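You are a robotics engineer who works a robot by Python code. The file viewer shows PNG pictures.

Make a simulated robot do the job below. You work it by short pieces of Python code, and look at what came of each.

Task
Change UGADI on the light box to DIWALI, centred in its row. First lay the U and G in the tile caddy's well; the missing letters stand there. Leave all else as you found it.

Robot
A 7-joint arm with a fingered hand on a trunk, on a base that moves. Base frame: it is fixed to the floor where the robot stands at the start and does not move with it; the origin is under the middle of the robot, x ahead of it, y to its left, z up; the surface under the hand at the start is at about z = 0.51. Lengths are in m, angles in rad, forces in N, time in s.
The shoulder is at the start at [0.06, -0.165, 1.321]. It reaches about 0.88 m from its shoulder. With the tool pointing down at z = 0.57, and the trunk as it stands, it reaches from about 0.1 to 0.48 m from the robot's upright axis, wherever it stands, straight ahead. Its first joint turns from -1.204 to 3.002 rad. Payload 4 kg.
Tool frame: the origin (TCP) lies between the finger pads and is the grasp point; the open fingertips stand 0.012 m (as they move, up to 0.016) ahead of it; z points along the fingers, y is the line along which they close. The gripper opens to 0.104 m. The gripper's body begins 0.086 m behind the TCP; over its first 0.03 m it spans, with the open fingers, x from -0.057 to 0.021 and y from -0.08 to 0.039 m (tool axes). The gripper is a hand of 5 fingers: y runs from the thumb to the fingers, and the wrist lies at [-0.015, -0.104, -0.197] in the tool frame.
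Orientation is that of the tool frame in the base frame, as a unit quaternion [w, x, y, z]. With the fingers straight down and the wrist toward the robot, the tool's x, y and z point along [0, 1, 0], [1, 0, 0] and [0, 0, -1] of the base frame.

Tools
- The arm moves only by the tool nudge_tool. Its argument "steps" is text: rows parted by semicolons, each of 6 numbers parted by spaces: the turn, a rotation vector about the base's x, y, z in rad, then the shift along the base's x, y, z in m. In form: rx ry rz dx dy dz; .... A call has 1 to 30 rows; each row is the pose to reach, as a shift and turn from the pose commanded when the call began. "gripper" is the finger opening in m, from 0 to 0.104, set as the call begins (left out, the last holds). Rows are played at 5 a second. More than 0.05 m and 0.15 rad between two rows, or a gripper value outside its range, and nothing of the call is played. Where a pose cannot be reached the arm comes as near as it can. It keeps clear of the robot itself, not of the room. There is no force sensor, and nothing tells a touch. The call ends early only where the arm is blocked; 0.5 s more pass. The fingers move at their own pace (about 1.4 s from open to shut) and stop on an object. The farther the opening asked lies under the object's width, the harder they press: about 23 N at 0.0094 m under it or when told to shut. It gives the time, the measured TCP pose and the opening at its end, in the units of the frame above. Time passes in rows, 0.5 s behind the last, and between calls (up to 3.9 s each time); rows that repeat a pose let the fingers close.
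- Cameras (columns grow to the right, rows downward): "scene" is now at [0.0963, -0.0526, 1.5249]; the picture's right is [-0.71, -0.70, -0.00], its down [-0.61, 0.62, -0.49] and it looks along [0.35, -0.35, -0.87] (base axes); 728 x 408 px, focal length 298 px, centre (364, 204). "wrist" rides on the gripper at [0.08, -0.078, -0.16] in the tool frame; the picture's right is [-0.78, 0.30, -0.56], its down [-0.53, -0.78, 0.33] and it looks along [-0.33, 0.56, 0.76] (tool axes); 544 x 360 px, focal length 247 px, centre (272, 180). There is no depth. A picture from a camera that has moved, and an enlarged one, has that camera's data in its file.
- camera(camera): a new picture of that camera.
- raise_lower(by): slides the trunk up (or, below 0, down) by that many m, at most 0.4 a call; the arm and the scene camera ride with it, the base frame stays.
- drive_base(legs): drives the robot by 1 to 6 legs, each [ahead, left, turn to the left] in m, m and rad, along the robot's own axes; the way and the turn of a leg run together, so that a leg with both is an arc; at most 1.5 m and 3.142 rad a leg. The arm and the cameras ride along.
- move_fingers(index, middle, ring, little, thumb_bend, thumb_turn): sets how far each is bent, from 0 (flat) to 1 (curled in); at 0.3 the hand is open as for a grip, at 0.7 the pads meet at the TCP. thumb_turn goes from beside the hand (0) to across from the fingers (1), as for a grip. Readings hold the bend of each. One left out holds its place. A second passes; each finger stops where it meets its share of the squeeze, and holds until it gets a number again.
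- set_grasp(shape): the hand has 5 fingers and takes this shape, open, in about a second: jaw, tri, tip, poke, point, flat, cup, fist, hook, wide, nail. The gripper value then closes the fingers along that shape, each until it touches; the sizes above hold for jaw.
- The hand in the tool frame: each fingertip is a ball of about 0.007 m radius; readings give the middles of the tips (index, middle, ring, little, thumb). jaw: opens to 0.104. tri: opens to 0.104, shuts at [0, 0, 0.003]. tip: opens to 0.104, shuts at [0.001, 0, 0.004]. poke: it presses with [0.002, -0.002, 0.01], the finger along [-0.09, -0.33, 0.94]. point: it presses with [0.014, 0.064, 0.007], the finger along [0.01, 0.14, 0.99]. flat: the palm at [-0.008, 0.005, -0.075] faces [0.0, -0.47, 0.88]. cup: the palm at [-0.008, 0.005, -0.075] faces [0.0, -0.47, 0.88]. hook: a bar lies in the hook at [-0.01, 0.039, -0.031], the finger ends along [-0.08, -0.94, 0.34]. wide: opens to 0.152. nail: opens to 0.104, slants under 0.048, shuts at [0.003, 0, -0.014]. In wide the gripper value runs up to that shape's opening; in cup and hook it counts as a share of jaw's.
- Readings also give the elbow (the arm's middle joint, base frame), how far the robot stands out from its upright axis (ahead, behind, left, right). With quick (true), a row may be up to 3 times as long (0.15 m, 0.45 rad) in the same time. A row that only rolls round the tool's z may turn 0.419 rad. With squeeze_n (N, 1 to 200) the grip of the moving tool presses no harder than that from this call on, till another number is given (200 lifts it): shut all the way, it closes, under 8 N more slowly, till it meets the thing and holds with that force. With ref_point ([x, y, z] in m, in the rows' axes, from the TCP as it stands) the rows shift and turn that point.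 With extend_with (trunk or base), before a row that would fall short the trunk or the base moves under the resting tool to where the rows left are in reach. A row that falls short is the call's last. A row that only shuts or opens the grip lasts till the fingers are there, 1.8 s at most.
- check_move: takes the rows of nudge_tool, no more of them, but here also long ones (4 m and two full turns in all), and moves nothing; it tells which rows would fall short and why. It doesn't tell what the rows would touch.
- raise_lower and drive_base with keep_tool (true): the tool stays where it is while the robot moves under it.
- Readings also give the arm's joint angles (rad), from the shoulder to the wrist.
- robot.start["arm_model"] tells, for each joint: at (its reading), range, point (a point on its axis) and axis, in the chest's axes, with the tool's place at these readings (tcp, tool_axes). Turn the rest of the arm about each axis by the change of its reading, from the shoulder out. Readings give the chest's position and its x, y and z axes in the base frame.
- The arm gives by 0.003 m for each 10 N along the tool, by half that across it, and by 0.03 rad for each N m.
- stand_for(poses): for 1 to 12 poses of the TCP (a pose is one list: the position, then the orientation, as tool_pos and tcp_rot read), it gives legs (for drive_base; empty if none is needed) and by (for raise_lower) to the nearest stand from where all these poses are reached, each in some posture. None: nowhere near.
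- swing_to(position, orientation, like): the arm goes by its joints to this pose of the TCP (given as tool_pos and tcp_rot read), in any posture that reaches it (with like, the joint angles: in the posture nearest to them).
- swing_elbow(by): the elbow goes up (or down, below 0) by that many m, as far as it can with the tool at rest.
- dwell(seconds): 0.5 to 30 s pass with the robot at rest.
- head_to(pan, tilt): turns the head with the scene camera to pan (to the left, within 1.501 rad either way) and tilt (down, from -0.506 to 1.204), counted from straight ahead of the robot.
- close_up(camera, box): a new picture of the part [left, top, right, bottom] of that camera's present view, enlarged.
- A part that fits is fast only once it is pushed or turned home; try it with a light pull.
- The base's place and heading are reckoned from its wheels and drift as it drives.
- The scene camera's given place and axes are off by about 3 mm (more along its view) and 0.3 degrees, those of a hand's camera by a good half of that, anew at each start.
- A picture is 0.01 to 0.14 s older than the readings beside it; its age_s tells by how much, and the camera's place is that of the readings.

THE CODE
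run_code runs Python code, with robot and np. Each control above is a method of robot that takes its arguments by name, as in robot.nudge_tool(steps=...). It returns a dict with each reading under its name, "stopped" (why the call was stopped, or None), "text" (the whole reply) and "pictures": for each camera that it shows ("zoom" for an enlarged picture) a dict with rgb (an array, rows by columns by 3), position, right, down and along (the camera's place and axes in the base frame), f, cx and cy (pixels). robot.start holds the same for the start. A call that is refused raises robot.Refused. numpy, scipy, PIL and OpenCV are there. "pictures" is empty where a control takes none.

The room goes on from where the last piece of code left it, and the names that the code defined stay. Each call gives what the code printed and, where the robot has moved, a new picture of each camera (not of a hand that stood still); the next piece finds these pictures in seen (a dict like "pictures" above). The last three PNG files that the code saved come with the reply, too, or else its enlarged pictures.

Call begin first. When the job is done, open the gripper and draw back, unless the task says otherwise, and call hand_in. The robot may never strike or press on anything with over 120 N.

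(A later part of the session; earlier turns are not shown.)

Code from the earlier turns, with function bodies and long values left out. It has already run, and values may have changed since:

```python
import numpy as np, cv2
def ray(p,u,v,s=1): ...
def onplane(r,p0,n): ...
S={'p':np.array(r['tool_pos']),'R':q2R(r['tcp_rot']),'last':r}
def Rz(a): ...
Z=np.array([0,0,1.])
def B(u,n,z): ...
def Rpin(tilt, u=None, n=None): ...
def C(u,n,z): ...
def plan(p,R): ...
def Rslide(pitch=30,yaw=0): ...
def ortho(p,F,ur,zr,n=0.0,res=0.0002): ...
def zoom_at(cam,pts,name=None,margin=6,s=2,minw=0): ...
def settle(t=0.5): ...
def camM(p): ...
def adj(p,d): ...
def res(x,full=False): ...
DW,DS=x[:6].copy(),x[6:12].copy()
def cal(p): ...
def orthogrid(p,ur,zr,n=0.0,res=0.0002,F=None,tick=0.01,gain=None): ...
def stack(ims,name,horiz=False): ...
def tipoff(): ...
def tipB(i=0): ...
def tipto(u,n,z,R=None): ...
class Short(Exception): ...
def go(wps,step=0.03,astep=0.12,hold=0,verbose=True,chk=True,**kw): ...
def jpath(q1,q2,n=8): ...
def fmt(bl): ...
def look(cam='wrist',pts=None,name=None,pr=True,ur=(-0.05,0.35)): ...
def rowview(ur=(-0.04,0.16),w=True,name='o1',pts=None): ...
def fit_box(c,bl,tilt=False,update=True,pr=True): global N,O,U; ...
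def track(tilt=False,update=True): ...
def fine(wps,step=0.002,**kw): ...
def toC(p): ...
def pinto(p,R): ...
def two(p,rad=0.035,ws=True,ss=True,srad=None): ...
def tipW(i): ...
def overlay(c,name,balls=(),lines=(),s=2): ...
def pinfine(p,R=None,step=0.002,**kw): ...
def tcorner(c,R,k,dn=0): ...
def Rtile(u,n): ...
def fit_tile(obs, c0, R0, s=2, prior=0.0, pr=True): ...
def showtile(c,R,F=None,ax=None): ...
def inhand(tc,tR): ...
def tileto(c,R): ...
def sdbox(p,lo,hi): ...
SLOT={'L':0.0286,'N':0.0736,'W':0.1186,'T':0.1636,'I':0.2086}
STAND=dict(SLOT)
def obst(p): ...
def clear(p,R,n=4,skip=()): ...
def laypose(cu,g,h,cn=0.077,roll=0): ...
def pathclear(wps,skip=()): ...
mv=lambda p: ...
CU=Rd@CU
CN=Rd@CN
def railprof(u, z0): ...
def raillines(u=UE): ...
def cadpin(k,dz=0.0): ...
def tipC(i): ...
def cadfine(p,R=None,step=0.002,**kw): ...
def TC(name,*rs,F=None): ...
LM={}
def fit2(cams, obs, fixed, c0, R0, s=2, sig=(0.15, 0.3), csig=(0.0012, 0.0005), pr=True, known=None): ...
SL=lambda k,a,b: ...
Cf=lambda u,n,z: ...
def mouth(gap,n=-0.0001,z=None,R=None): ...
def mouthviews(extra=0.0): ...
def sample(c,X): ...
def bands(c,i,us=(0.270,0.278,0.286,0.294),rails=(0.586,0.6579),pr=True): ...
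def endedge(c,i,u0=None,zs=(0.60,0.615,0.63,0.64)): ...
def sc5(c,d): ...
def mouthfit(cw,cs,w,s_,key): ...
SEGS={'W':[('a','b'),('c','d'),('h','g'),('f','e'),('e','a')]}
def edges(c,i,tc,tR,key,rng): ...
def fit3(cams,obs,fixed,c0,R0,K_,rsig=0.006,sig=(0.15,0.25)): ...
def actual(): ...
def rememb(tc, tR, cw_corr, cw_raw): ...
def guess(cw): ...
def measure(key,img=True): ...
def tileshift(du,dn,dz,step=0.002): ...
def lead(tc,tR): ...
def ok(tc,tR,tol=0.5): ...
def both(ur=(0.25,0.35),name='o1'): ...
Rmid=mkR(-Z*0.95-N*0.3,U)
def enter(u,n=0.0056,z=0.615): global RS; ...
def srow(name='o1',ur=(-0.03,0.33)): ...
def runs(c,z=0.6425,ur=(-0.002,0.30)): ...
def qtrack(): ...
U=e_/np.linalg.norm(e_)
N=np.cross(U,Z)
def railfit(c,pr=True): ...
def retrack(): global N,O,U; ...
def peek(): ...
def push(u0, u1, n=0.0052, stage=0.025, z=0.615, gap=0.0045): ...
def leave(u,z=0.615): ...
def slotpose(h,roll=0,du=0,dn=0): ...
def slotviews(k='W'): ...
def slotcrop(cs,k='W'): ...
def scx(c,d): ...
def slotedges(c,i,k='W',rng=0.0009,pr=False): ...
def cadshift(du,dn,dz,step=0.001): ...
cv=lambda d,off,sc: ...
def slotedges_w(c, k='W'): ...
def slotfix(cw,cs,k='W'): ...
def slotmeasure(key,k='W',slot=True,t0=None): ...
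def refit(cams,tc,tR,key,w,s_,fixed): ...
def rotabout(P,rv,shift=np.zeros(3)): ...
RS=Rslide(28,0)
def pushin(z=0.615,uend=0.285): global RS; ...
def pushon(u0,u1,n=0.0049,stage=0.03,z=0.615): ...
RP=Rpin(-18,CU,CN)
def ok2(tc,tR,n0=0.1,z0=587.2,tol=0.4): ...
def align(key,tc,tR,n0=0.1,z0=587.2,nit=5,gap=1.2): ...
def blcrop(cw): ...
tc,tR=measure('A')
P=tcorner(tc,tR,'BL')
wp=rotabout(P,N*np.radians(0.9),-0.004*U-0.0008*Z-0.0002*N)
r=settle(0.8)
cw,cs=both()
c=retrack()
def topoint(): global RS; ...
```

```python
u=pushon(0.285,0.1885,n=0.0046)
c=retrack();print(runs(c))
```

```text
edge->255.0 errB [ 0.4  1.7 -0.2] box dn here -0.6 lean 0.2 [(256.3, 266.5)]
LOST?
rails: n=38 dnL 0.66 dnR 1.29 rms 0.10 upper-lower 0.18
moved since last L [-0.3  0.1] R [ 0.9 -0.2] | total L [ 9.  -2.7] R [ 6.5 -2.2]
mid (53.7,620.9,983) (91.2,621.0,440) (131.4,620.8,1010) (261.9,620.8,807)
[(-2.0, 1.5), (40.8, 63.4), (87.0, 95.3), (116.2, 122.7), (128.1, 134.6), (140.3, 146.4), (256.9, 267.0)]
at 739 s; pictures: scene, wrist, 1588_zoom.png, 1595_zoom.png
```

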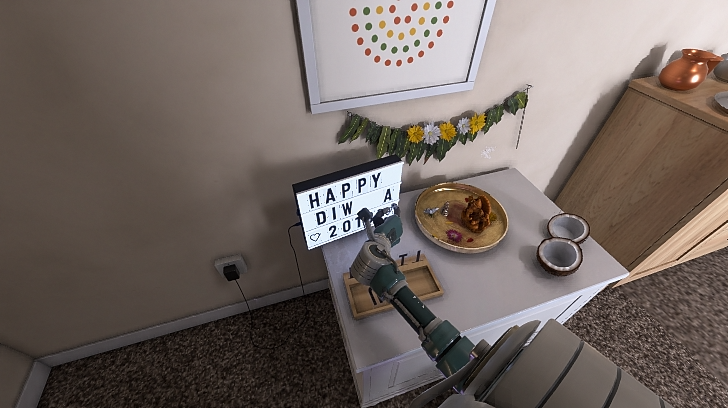

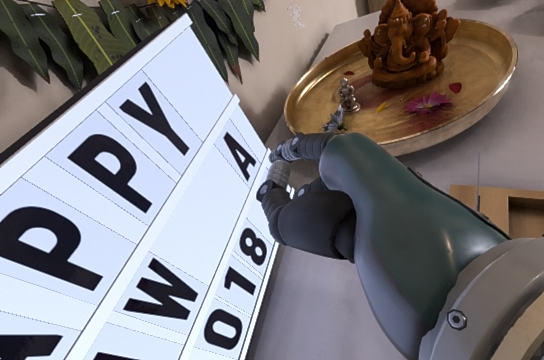

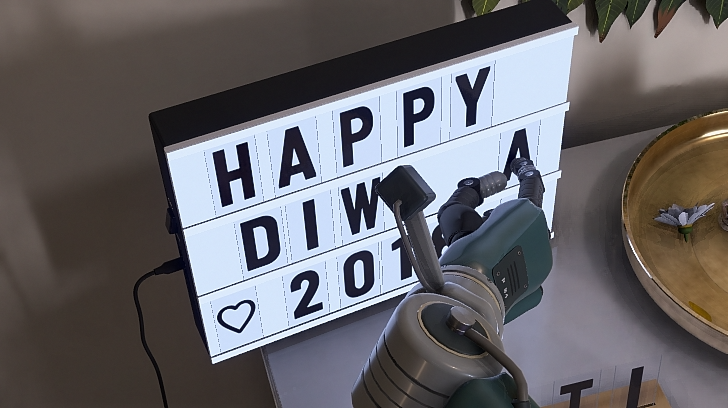

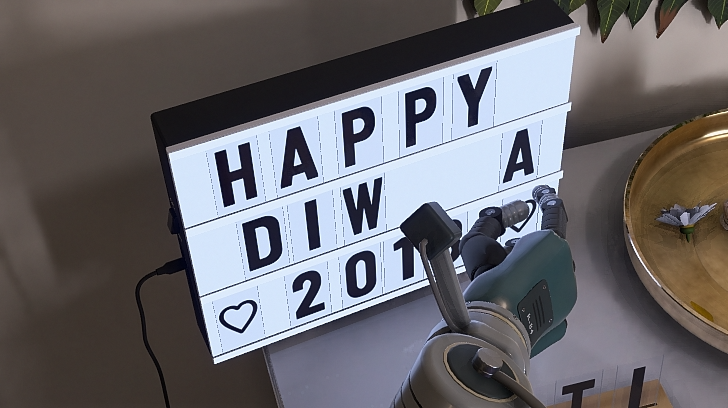

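```python
u=push(0.27905,0.1885,gap=0.006,n=0.0047,stage=0.03)
c=retrack();print(runs(c))
```

```text
tip [287.3   5.  612.6] [0.0137, 0.0634, 0.0002] 0.29 errB [ 0.8  0.8 -2.1]
edge->249.1 errB [-0.6  0.9 -0.5] box dn here -0.5 lean 0.2 [(-2.0, 1.6), (40.8, 63.6), (87.2, 95.5), (116.4, 122.7), (128.3, 134.7), (140.3, 166.9), (229.7, 239.8)]
edge->219.1 errB [ 0.7  0.4 -1. ] box dn here -0.9 lean 0.2 [(-2.0, 1.9), (40.8, 63.6), (87.2, 95.5), (105.8, 134.7), (140.2, 146.3), (199.6, 210.1)]
edge->189.1 errB [ 0.5  0.  -1.2] box dn here -0.7 lean 0.2 [(-2.0, 1.7), (40.9, 63.5), (67.9, 95.4), (116.3, 122.6), (128.1, 134.8), (140.0, 146.2), (170.5, 181.0)]
edge->188.5 errB [ 1.1  0.  -1.2] box dn here -0.7 lean 0.2 [(-2.0, 1.8), (40.9, 63.5), (68.0, 95.5), (116.3, 122.6), (128.1, 134.8), (140.1, 146.2), (172.0, 182.5)]
rails: n=39 dnL 0.64 dnR 1.49 rms 0.10 upper-lower 0.14
moved since last L [-0.4 -0.2] R [ 1.5 -0.6] | total L [ 8.7 -2.9] R [ 8.  -2.8]
mid (53.5,621.0,983) (131.2,620.9,1011) (177.4,620.8,810)
[(-2.0, 1.4), (40.6, 63.3), (86.9, 95.3), (116.2, 122.4), (128.1, 134.5), (140.1, 146.3), (172.3, 182.5)]
at 759 s; pictures: scene, wrist, 1619_zoom.png, 1624_zoom.png, 1631_zoom.png
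```

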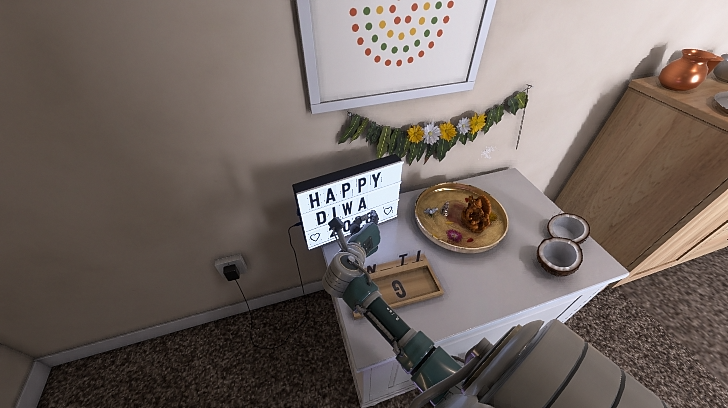

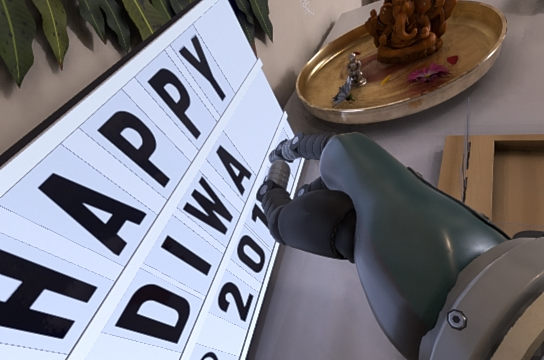

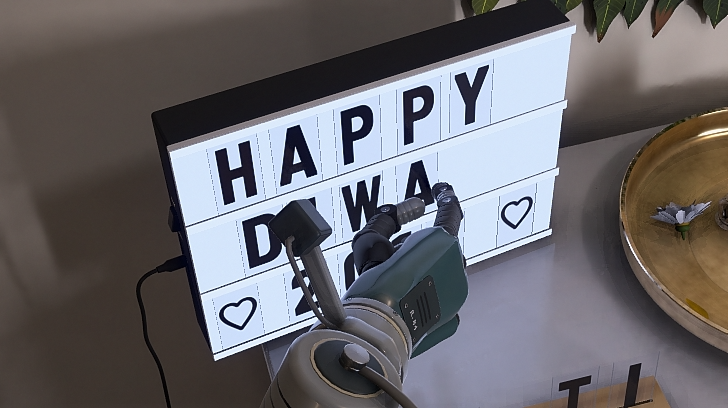

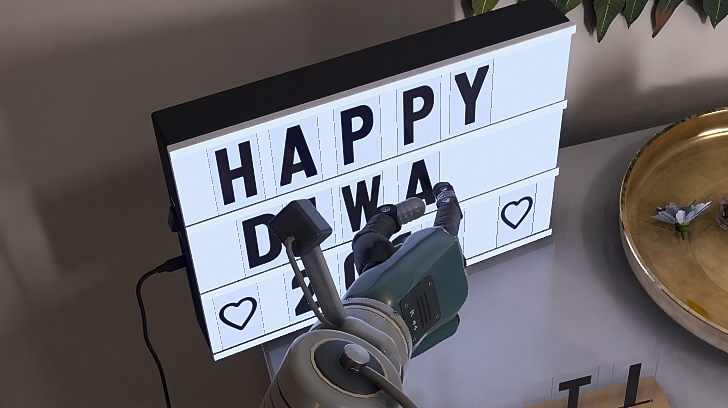

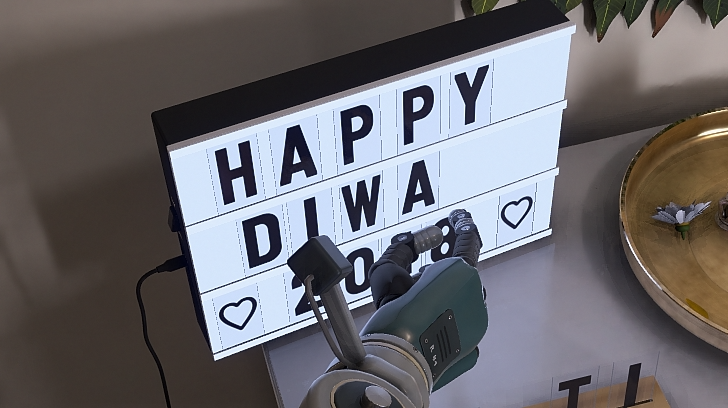

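```python
u=push(0.19455,0.1875,gap=0.005,n=0.0048)
c=retrack();print(runs(c))
```

```text
tip [198.4   5.  614.4] [0.0138, 0.0613, -0.0002] 0.29 errB [-0.5  0.  -0.6]
edge->187.5 errB [ 1.1  1.  -1.1] box dn here -0.0 lean 0.2 [(-2.0, 1.4), (40.8, 63.4), (64.9, 95.4), (116.2, 122.5), (128.1, 134.7), (140.2, 146.4), (165.7, 175.5)]
rails: n=38 dnL 0.60 dnR 1.50 rms 0.09 upper-lower 0.18
moved since last L [ 0.1 -0.1] R [ 0. -0.] | total L [ 8.8 -3. ] R [ 8.1 -2.8]
mid (53.5,620.8,983) (131.2,620.8,1011) (170.5,620.8,809)
[(-2.0, 1.4), (40.7, 63.3), (86.8, 95.3), (116.2, 122.4), (128.1, 134.6), (140.1, 146.3), (165.6, 175.4)]
at 767 s; pictures: scene, wrist, 1645_zoom.png, 1652_zoom.png
```

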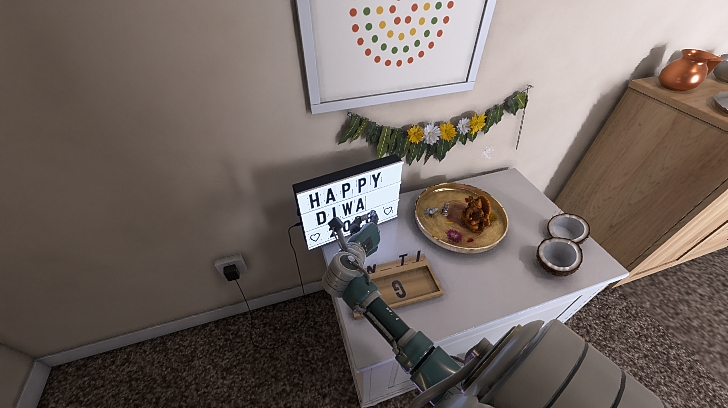

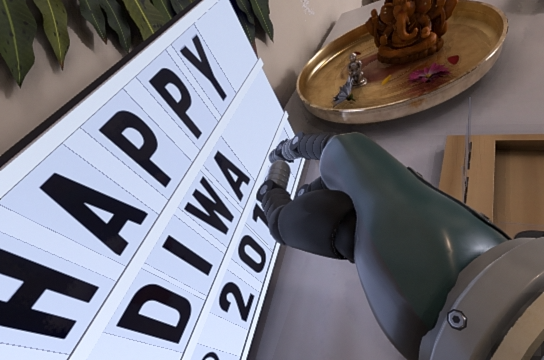

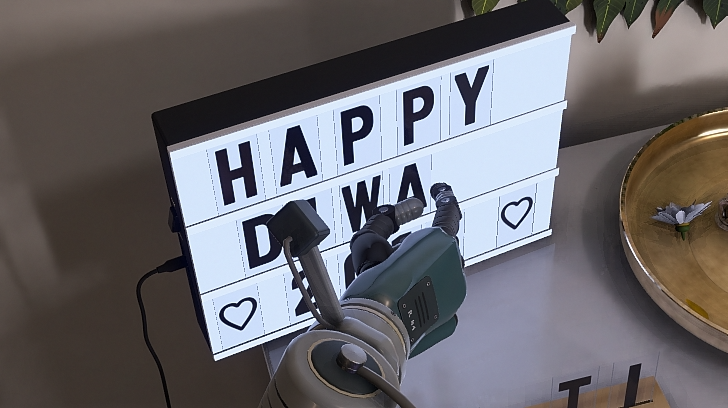

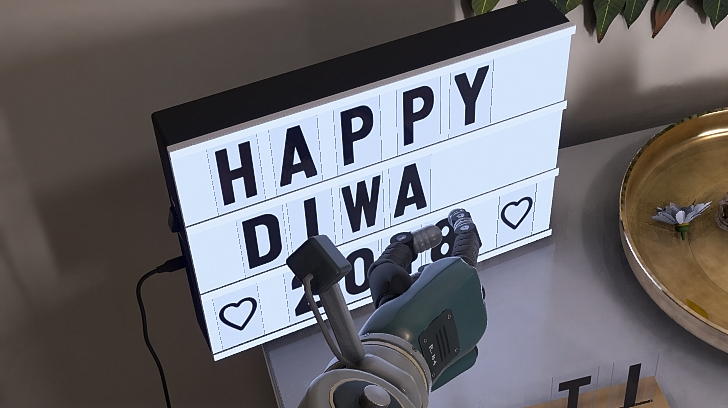

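```python
_obst0=obst
def obst(p):
    d=_obst0(p);c=toC(p)
    for k_,u_ in STAND.items():
        lo,hi=(0.0205,0.0245) if k_=='N' else (0.014,0.018)
        d['tile'+k_]=min(d['tile'+k_],sdbox(c,(u_-0.0172,lo,0.555),(u_+0.0172,hi,0.582)))
    return d
def topinch(k):
    go([tipto(0.16,0.10,0.67)],verbose=False)
    r=robot.set_grasp(shape='tip');S['last']=r
    go([(S['p'],None)],hold=6,gripper=0.013,squeeze_n=20,verbose=False)
    wps=[(B(0.11,0.11,0.68),Rmid),(B(0.14,0.12,0.70),Rz(-0.8)@Rpin(0)),(B(0.18,0.14,0.70),Rpin(0)),pinto(C(SLOT[k]+0.011,0.0175,0.63),RP)]
    pathclear(wps)
    for w_ in wps: r=go([w_],verbose=False)
    print(r['joint angles'],r['elbow'])
    r=settle();print(r['finger_gap'],tipC(0),tipC(4))
k='L'
print(clear(*pinto(C(SLOT[k]+0.011,0.0175,0.573),RP),n=6,skip=('tileL',)));plan(*pinto(C(SLOT[k]+0.011,0.0175,0.573),RP))
topinch(k)
cw,cs=slotviews(k);overlay(cs,'o2')
```

```text
[(5.0, 'rPIP', 'tileN'), (7.0, 'mPIP', 'tileN'), (7.7, 'tTip', 'tileN'), (9.5, 'lPIP', 'tileN'), (9.7, 'tIP', 'tileN'), (10.7, 'iTip', 'tileN')]
ik [-0.03  1.28 -0.56  1.97  0.4  -0.66  1.5 ] 0.0001 elb [ 0.064 -0.621  0.892] wr [ 0.316 -0.474  0.759]
path clear (39.0, 'iTip', 'tileL')
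[-0.086, 0.251, 0.422, 2.098, 0.468, -1.408, 0.284] [0.0423, -0.3907, 0.6689]
0.014 [ 38.7   2.2 627.7] [ 40.7  28.1 627.4]
at 779 s; pictures: scene, wrist, w1.png, s1.png, o2.png
```

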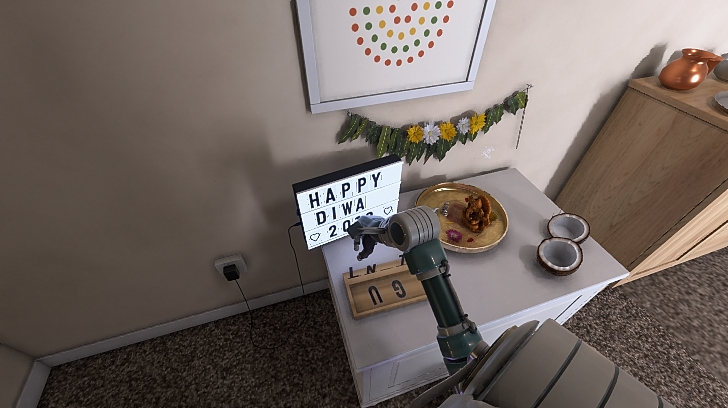

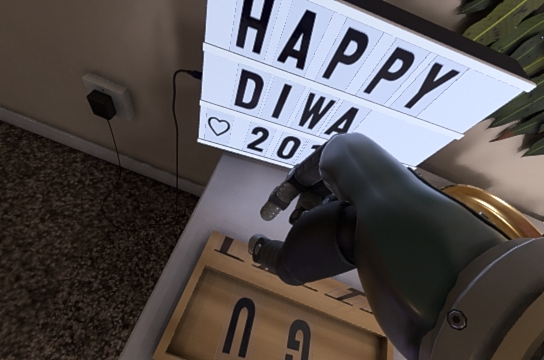

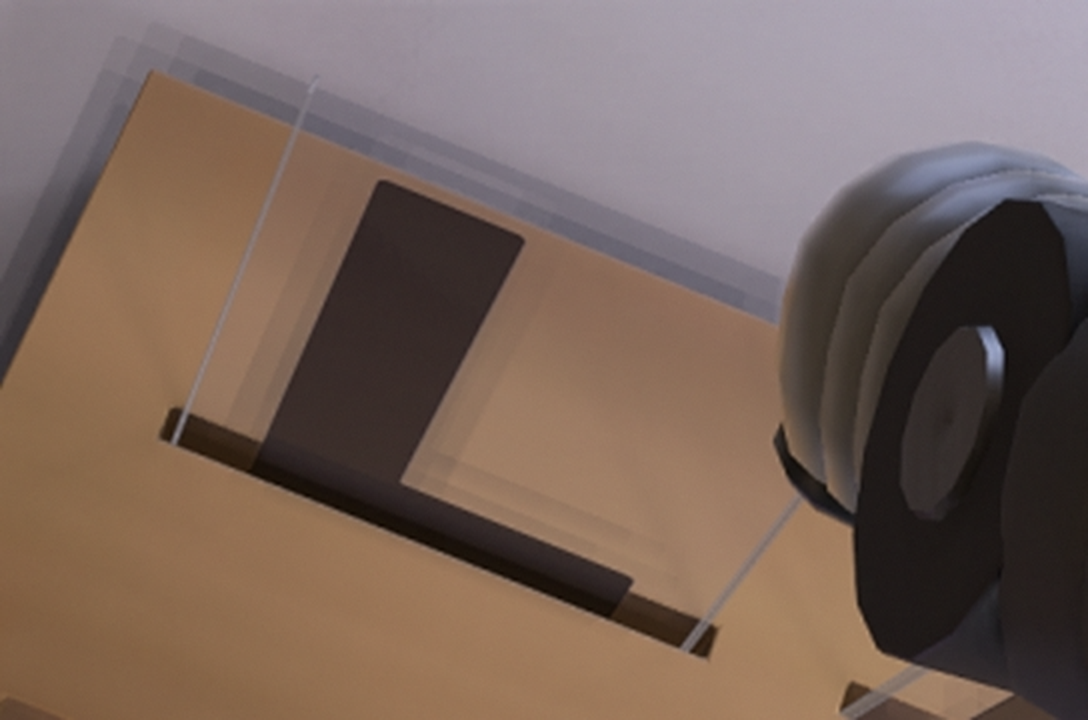

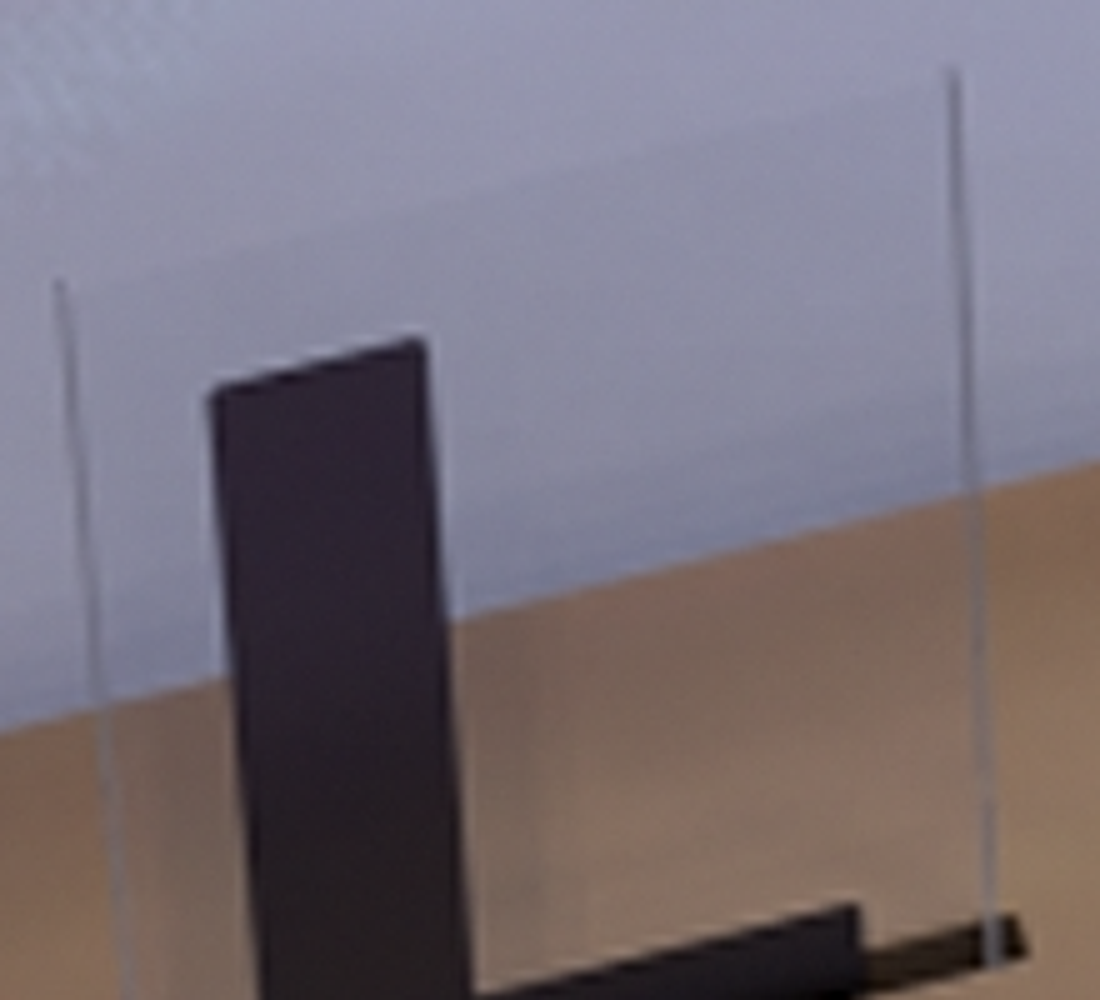

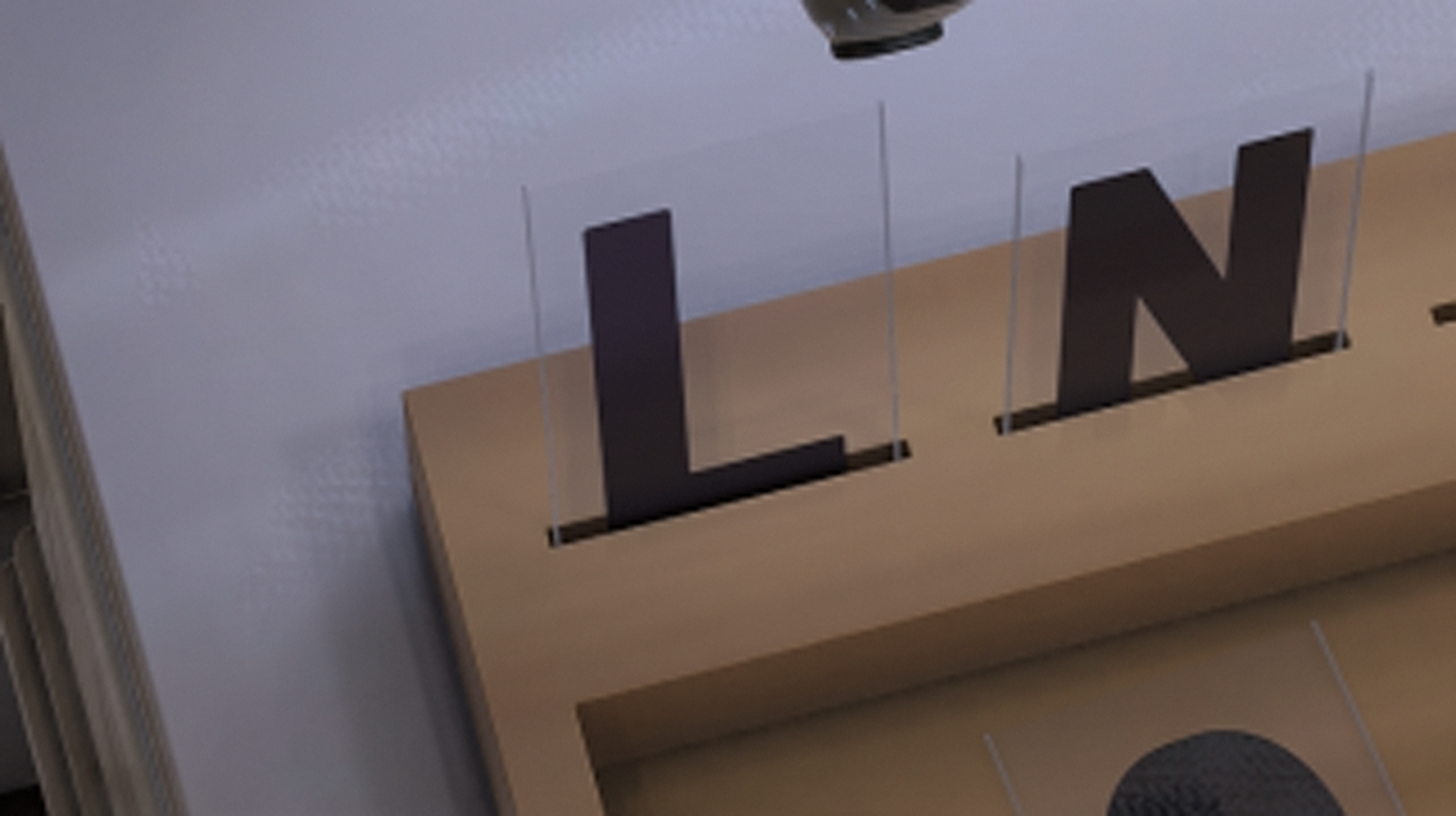

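```python
for j,px in (('TL',(524,186)),('TR',(881,101))):
    X=onplane(ray(cs,*px,2),C(0,0,0.5815),Z);print(j,(toC(X)*1000).round(1))
go([pinto(C(SLOT[k]+0.011,0.0175,0.597),RP)],step=0.008,verbose=False);settle()
cadfine(C(SLOT[k]+0.0113,0.0178,0.574),RP)
cw,cs=slotviews(k);overlay(cs,'o2')
```

```text
TL [ 11.3  14.9 581.5]
TR [ 45.6  14.9 581.5]
idx [ 40.7   4.4 572.7] thumb [ 42.7  30.3 572.4] gap 0.014 errC [ 1.3  0.5 -1. ]
at 784 s; pictures: scene, wrist, w1.png, s1.png, o2.png
```

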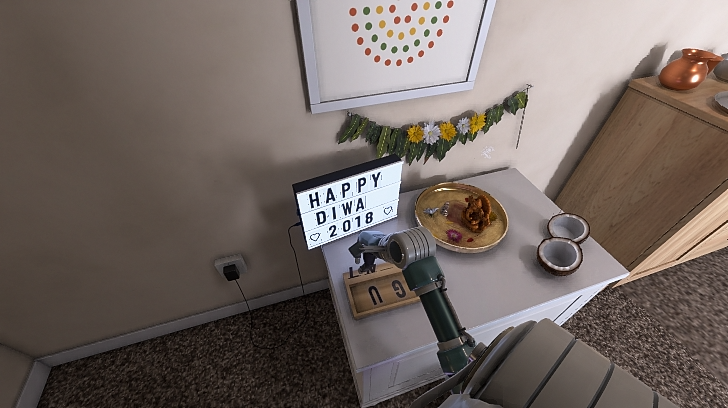

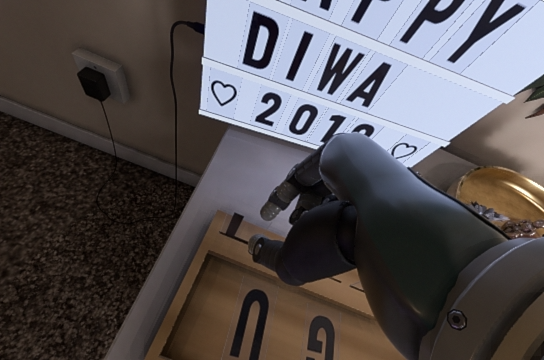

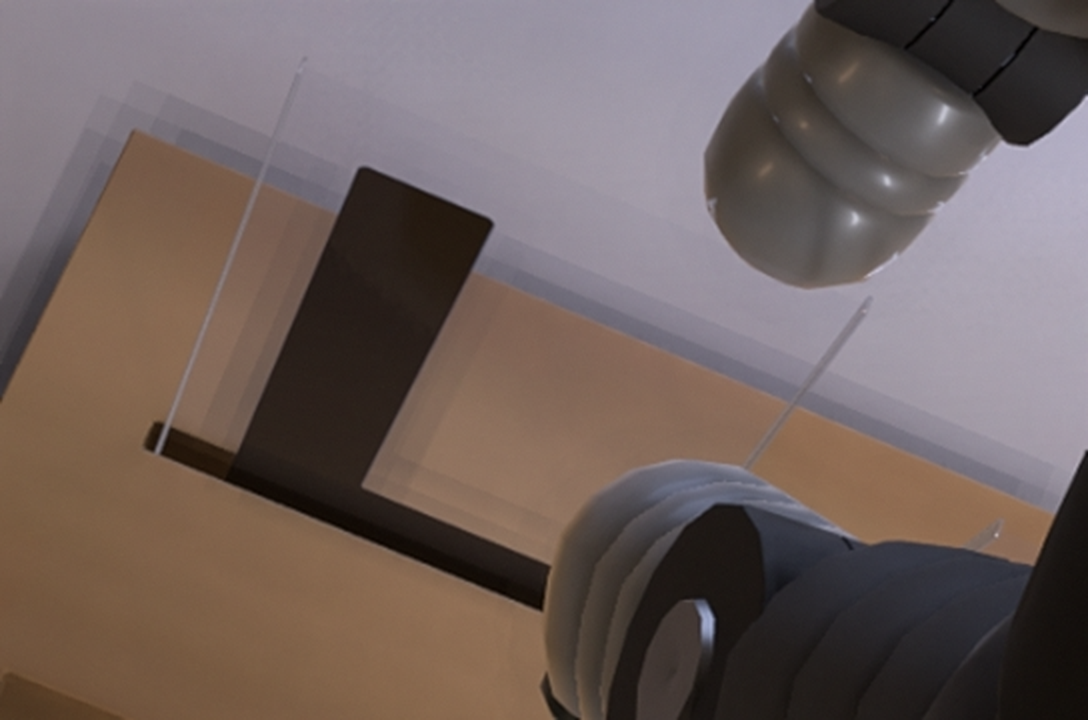

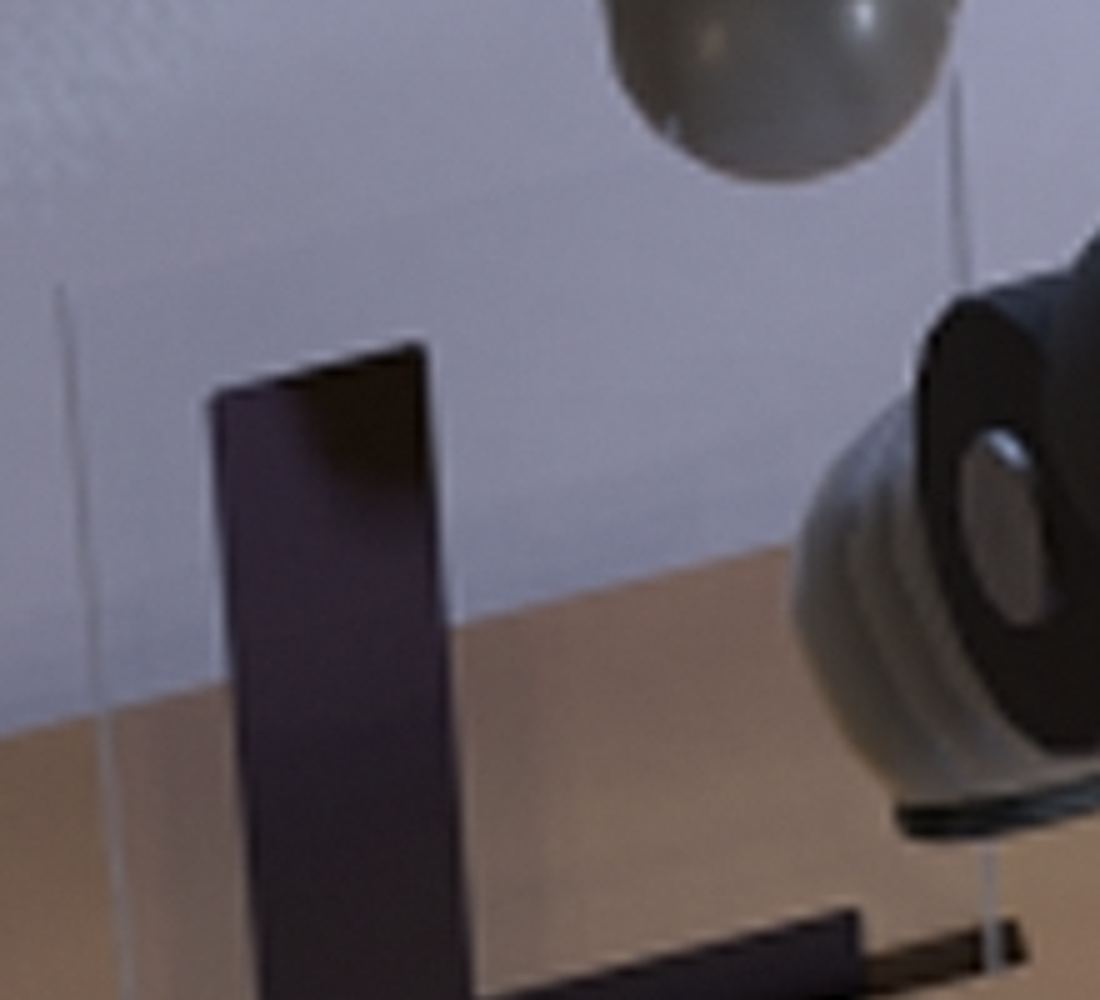

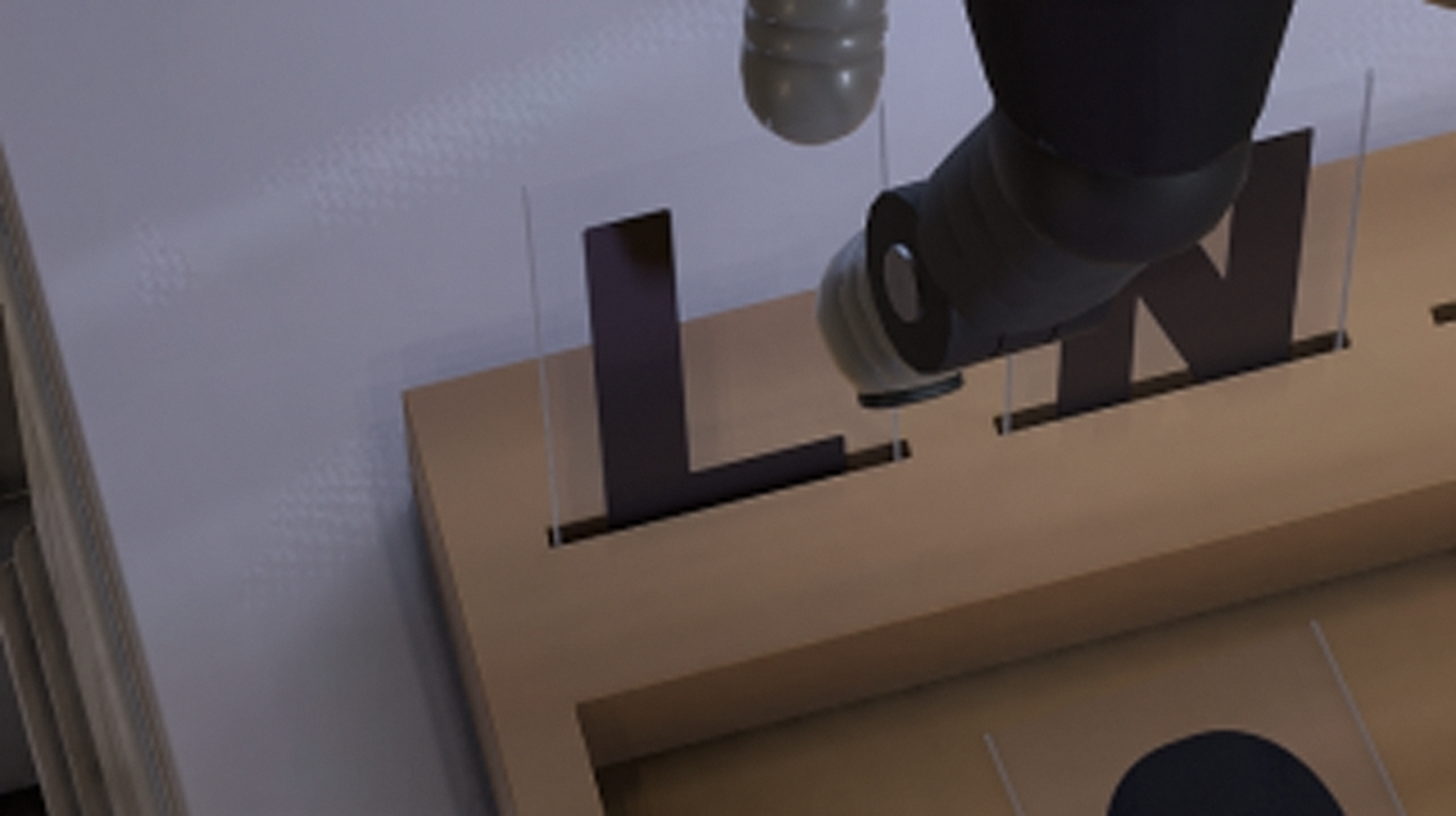

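```python
cadfine(C(SLOT[k]+0.0108,0.0178,0.5735),RP)
def grablift(k):
    r=go([(S['p'],None)],hold=8,gripper=0,squeeze_n=6,verbose=False);r=settle();print(r['finger_gap'],tipC(0),tipC(4))
    go([(S['p']+0.020*Z,None)],step=0.002,verbose=False);go([(S['p']+0.010*Z,None)],step=0.004,verbose=False);r=settle(0.8);print(r['finger_gap'],tipC(0),tipC(4))
    STAND.pop(k,None)
    pts=[C(SLOT[k]+u,0.019,z) for u in (-0.022,0.022) for z in (0.522,0.615)]
    return adj(zoom_at('wrist',pts,'w1',margin=4),DW),adj(zoom_at('scene',pts,'s1'),DS)
cw,cs=grablift(k)
```

```text
idx [ 38.6   4.4 572.9] thumb [ 40.6  30.3 572.6] gap 0.014 errC [-0.3  0.5 -0.3]
0.0 [ 39.2  12.3 571.7] [ 40.8  24.7 574.2]
0.0 [ 40.7  10.8 604.4] [ 41.2  23.5 605.4]
at 792 s; pictures: scene, wrist, w1.png, s1.png
```

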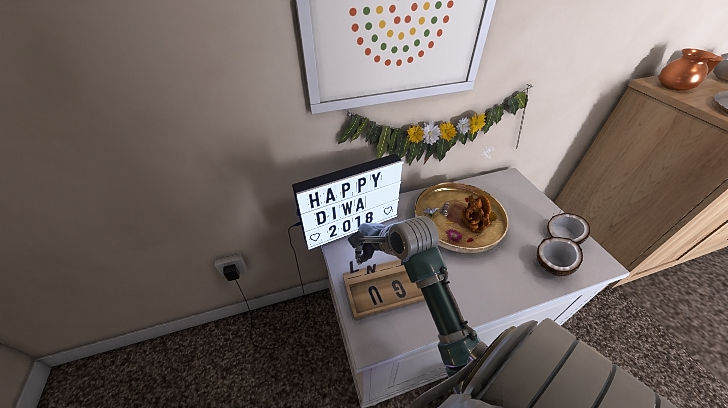

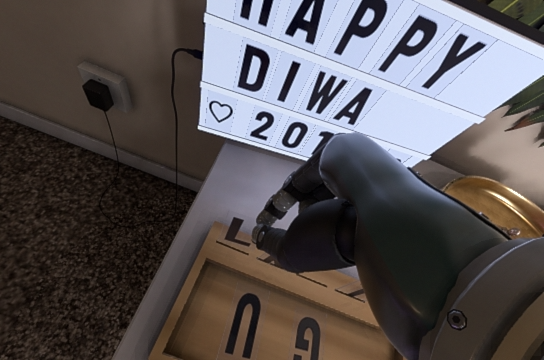

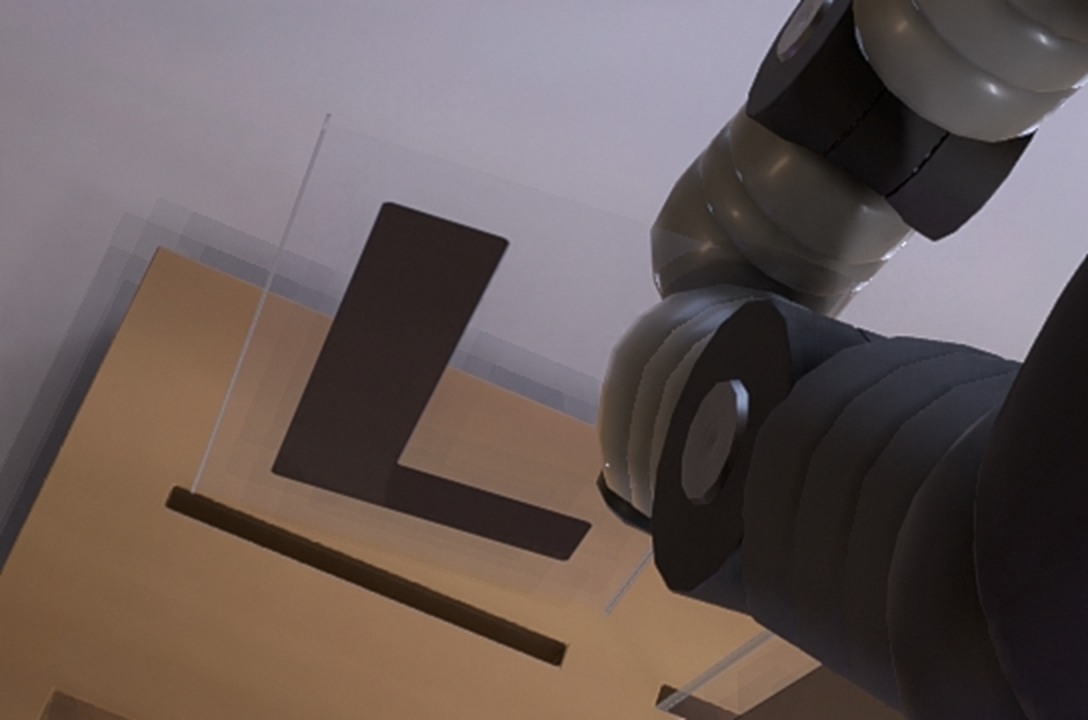

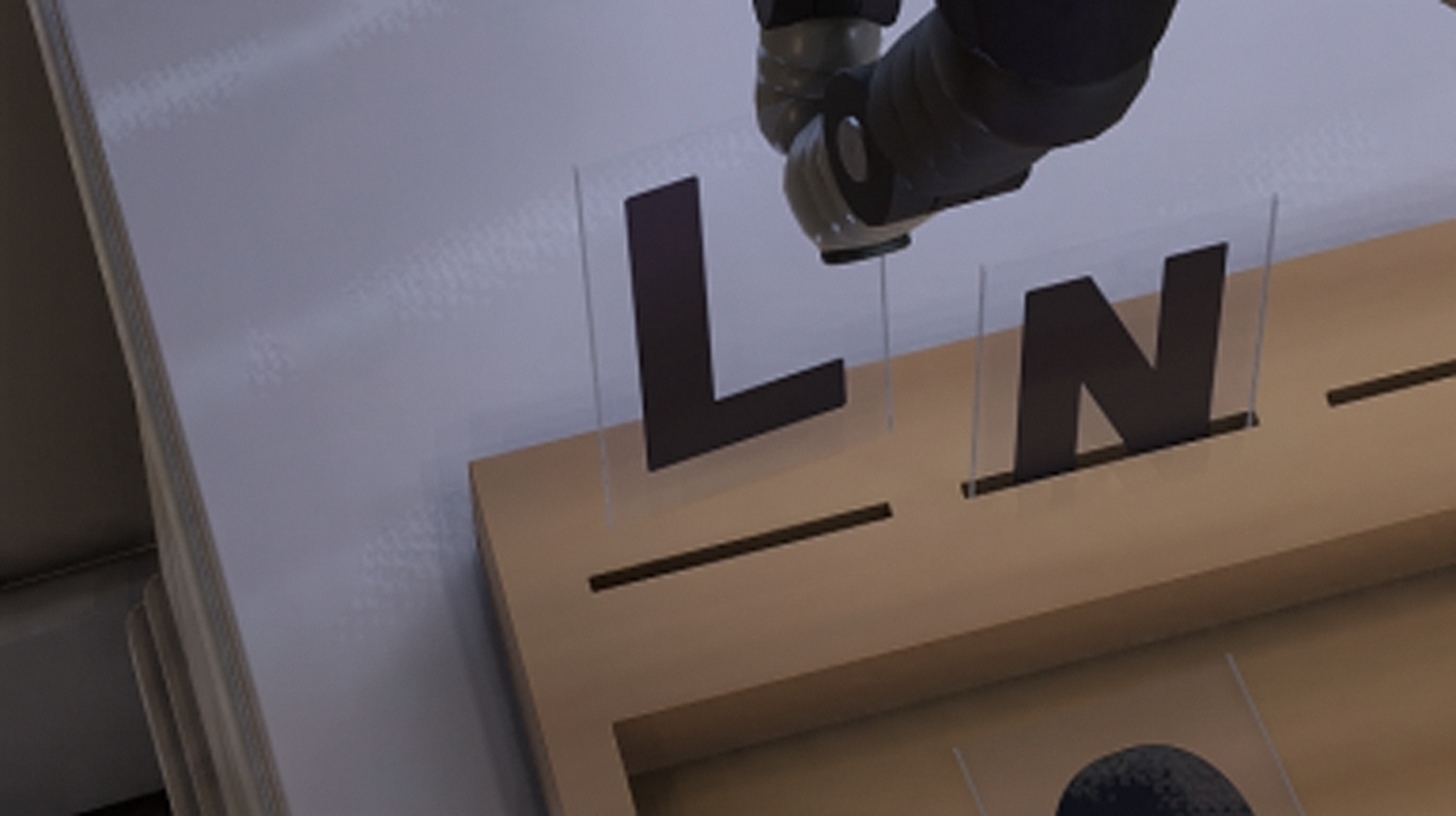

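```python
w={'TL':(328,115),'BL':(193,492),'BR':(607,613),'a':(385,201),'b':(510,241),'c':(397,463),'d':(592,523),'e':(566,561),'f':(271,472)}
s_={'TL':(575,167),'BL':(611,526),'BR':(891,432),'a':(625,200),'b':(696,175),'c':(716,401),'d':(843,357),'e':(846,404),'f':(650,472)}
fixed=[(0,SL(k,*j),v) for j,v in {(-1,-1):(175,485),(-1,1):(165,506),(1,-1):(567,646),(1,1):(561,667)}.items()]+[(1,SL(k,*j),v) for j,v in {(-1,-1):(587,578),(-1,1):(592,592),(1,-1):(887,503),(1,1):(892,516)}.items()]
tc,tR,cc,K_=fit2([cw,cs],[(0,j,v) for j,v in w.items()]+[(1,j,v) for j,v in s_.items()],fixed,C(SLOT[k],0.018,0.579),Rtile(CU,CN))
showtile(tc,tR,toC,(CU,CN));print({a:np.round(np.array(b)*1000,1) for a,b in K_.items()})
inhand(tc,tR);rememb(tc,tR,cc[0],None)
for g in (0.04,0.012,-0.021):
    wp=mouth(g);print(g,clear(*wp))
```

```text
chi [-0.1  0.2  0.1 -0.6  0.2  0.2  0.  -0.1  0.1 -0.4  0.   0.4  0.2  0.
  0.2  0.1 -0.   0.4 -0.  -0.5  0.   0.8 -0.1 -0.2  0.   0.1  0.4  0.6
 -0.4 -0.4 -0.4  0.2 -0.4  0.  -0.3 -0.5  0.4 -0.4  0.4  0.  -0.  -0.3
 -1.3  0.4  0.9 -0.7  0.5 -0.4 -0.  -0.  -0.2  0.6]
cam corr [ 0.7  0.5  0.7 -0.7  1.   1.5  0.  -0.3  0.1  0.2  0.   0. ] sd mm [0.31 0.2  0.71] deg [0.17 0.23 0.37]
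  TL [ 12.2  19.2 612.3]  TR [ 46.3  15.7 612.4]  BR [ 46.9  20.  545.8]  BL [ 12.8  23.5 545.8]
  rot about u,n,z deg [-3.76  0.29  5.91]
{'TL': array([-17.2,  33.3]), 'TR': array([17.2, 33.3]), 'BR': array([ 17.2, -33.3]), 'BL': array([-17.2, -33.3]), 'a': array([-11.9,  24.7]), 'b': array([-3.6, 24.7]), 'c': array([ -3.6, -16.1]), 'd': array([ 11.8, -16.3]), 'e': array([ 11.8, -25.1]), 'f': array([-12. , -25.1])}
in hand [ 0.0028 -0.0028  0.0298] 
 [[-0.9455  0.0774  0.3164]
 [ 0.1031  0.9925  0.0652]
 [-0.309   0.0943 -0.9464]]
0.04 [(45.1, 'mMCP', 'wall'), (46.5, 'lMCP', 'wall'), (48.2, 'iMCP', 'wall'), (50.5, 'iPIP', 'wall')]
0.012 [(31.0, 'iTip', 'box'), (32.3, 'tTip', 'box'), (34.1, 'tIP', 'box'), (35.2, 'iDIP', 'box')]
-0.021 [(-2.0, 'iTip', 'box'), (0.2, 'tTip', 'box'), (2.2, 'iDIP', 'box'), (7.8, 'iPIP', 'box')]
at 792 s; pictures: none, as the robot has not moved
```

```python
LM['L']={j:np.array(v)/1000 for j,v in {'TL':(-17.15,33.35),'TR':(17.15,33.35),'BR':(17.15,-33.35),'BL':(-17.15,-33.35),'a':(-12.0,25.0),'b':(-3.6,25.0),'c':(-3.6,-16.2),'d':(11.9,-16.2),'e':(11.9,-25.1),'f':(-12.0,-25.1)}.items()}
SEGS['L']=[('a','b'),('b','c'),('c','d'),('d','e'),('e','f'),('f','a')]
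def carry():
    wps=[(S['p']+0.055*Z,S['R']),mouth(0.04,0.06,0.645),mouth(0.035,0,0.625)];pathclear(wps)
    for w_ in wps:
        r=go([w_],step=0.015,astep=0.06,verbose=False);print(r['joint angles'],r['elbow'])
    settle();c=retrack()
    go([mouth(0.012)],step=0.004,verbose=False);r=settle(0.8);print(r['finger_gap'],tipB(0),tipB(4))
carry()
tc,tR=measure('L')
```

```text
path clear (34.3, 'tTip', 'tileN')
[-0.054, 0.29, 0.433, 2.154, 0.49, -1.496, 0.326] [0.0511, -0.4053, 0.6712]
[0.23, 0.766, 0.667, 1.199, 0.969, -1.326, -0.332] [0.1224, -0.5464, 0.7701]
[0.496, 0.785, 0.48, 0.881, 0.927, -1.21, -0.438] [0.1788, -0.5491, 0.8001]
rails: n=42 dnL 0.72 dnR 0.98 rms 0.10 upper-lower 0.20
moved since last L [ 0. -0.] R [-0. -0.] | total L [ 8.8 -3. ] R [ 8.  -2.8]
mid (53.6,620.8,983) (91.2,620.8,440) (131.3,620.8,1012) (170.6,620.8,808)
0.0 [341.4666  -6.8142 642.2319] [341.2301   6.2265 641.8009]
  nobs 20 19 22 chi rms 0.43 max 1.1
  nobs 20 20 22 chi rms 0.40 max 1.1
  TL [312.7   0.1 652.6]  TR [347.   -0.5 652.8]  BR [347.4  -0.6 586.1]  BL [313.1  -0.  585.9]
  rot about u,n,z deg [0.09 0.33 0.96]
at 803 s; pictures: scene, wrist, w1.png, s1.png, o1.png
```

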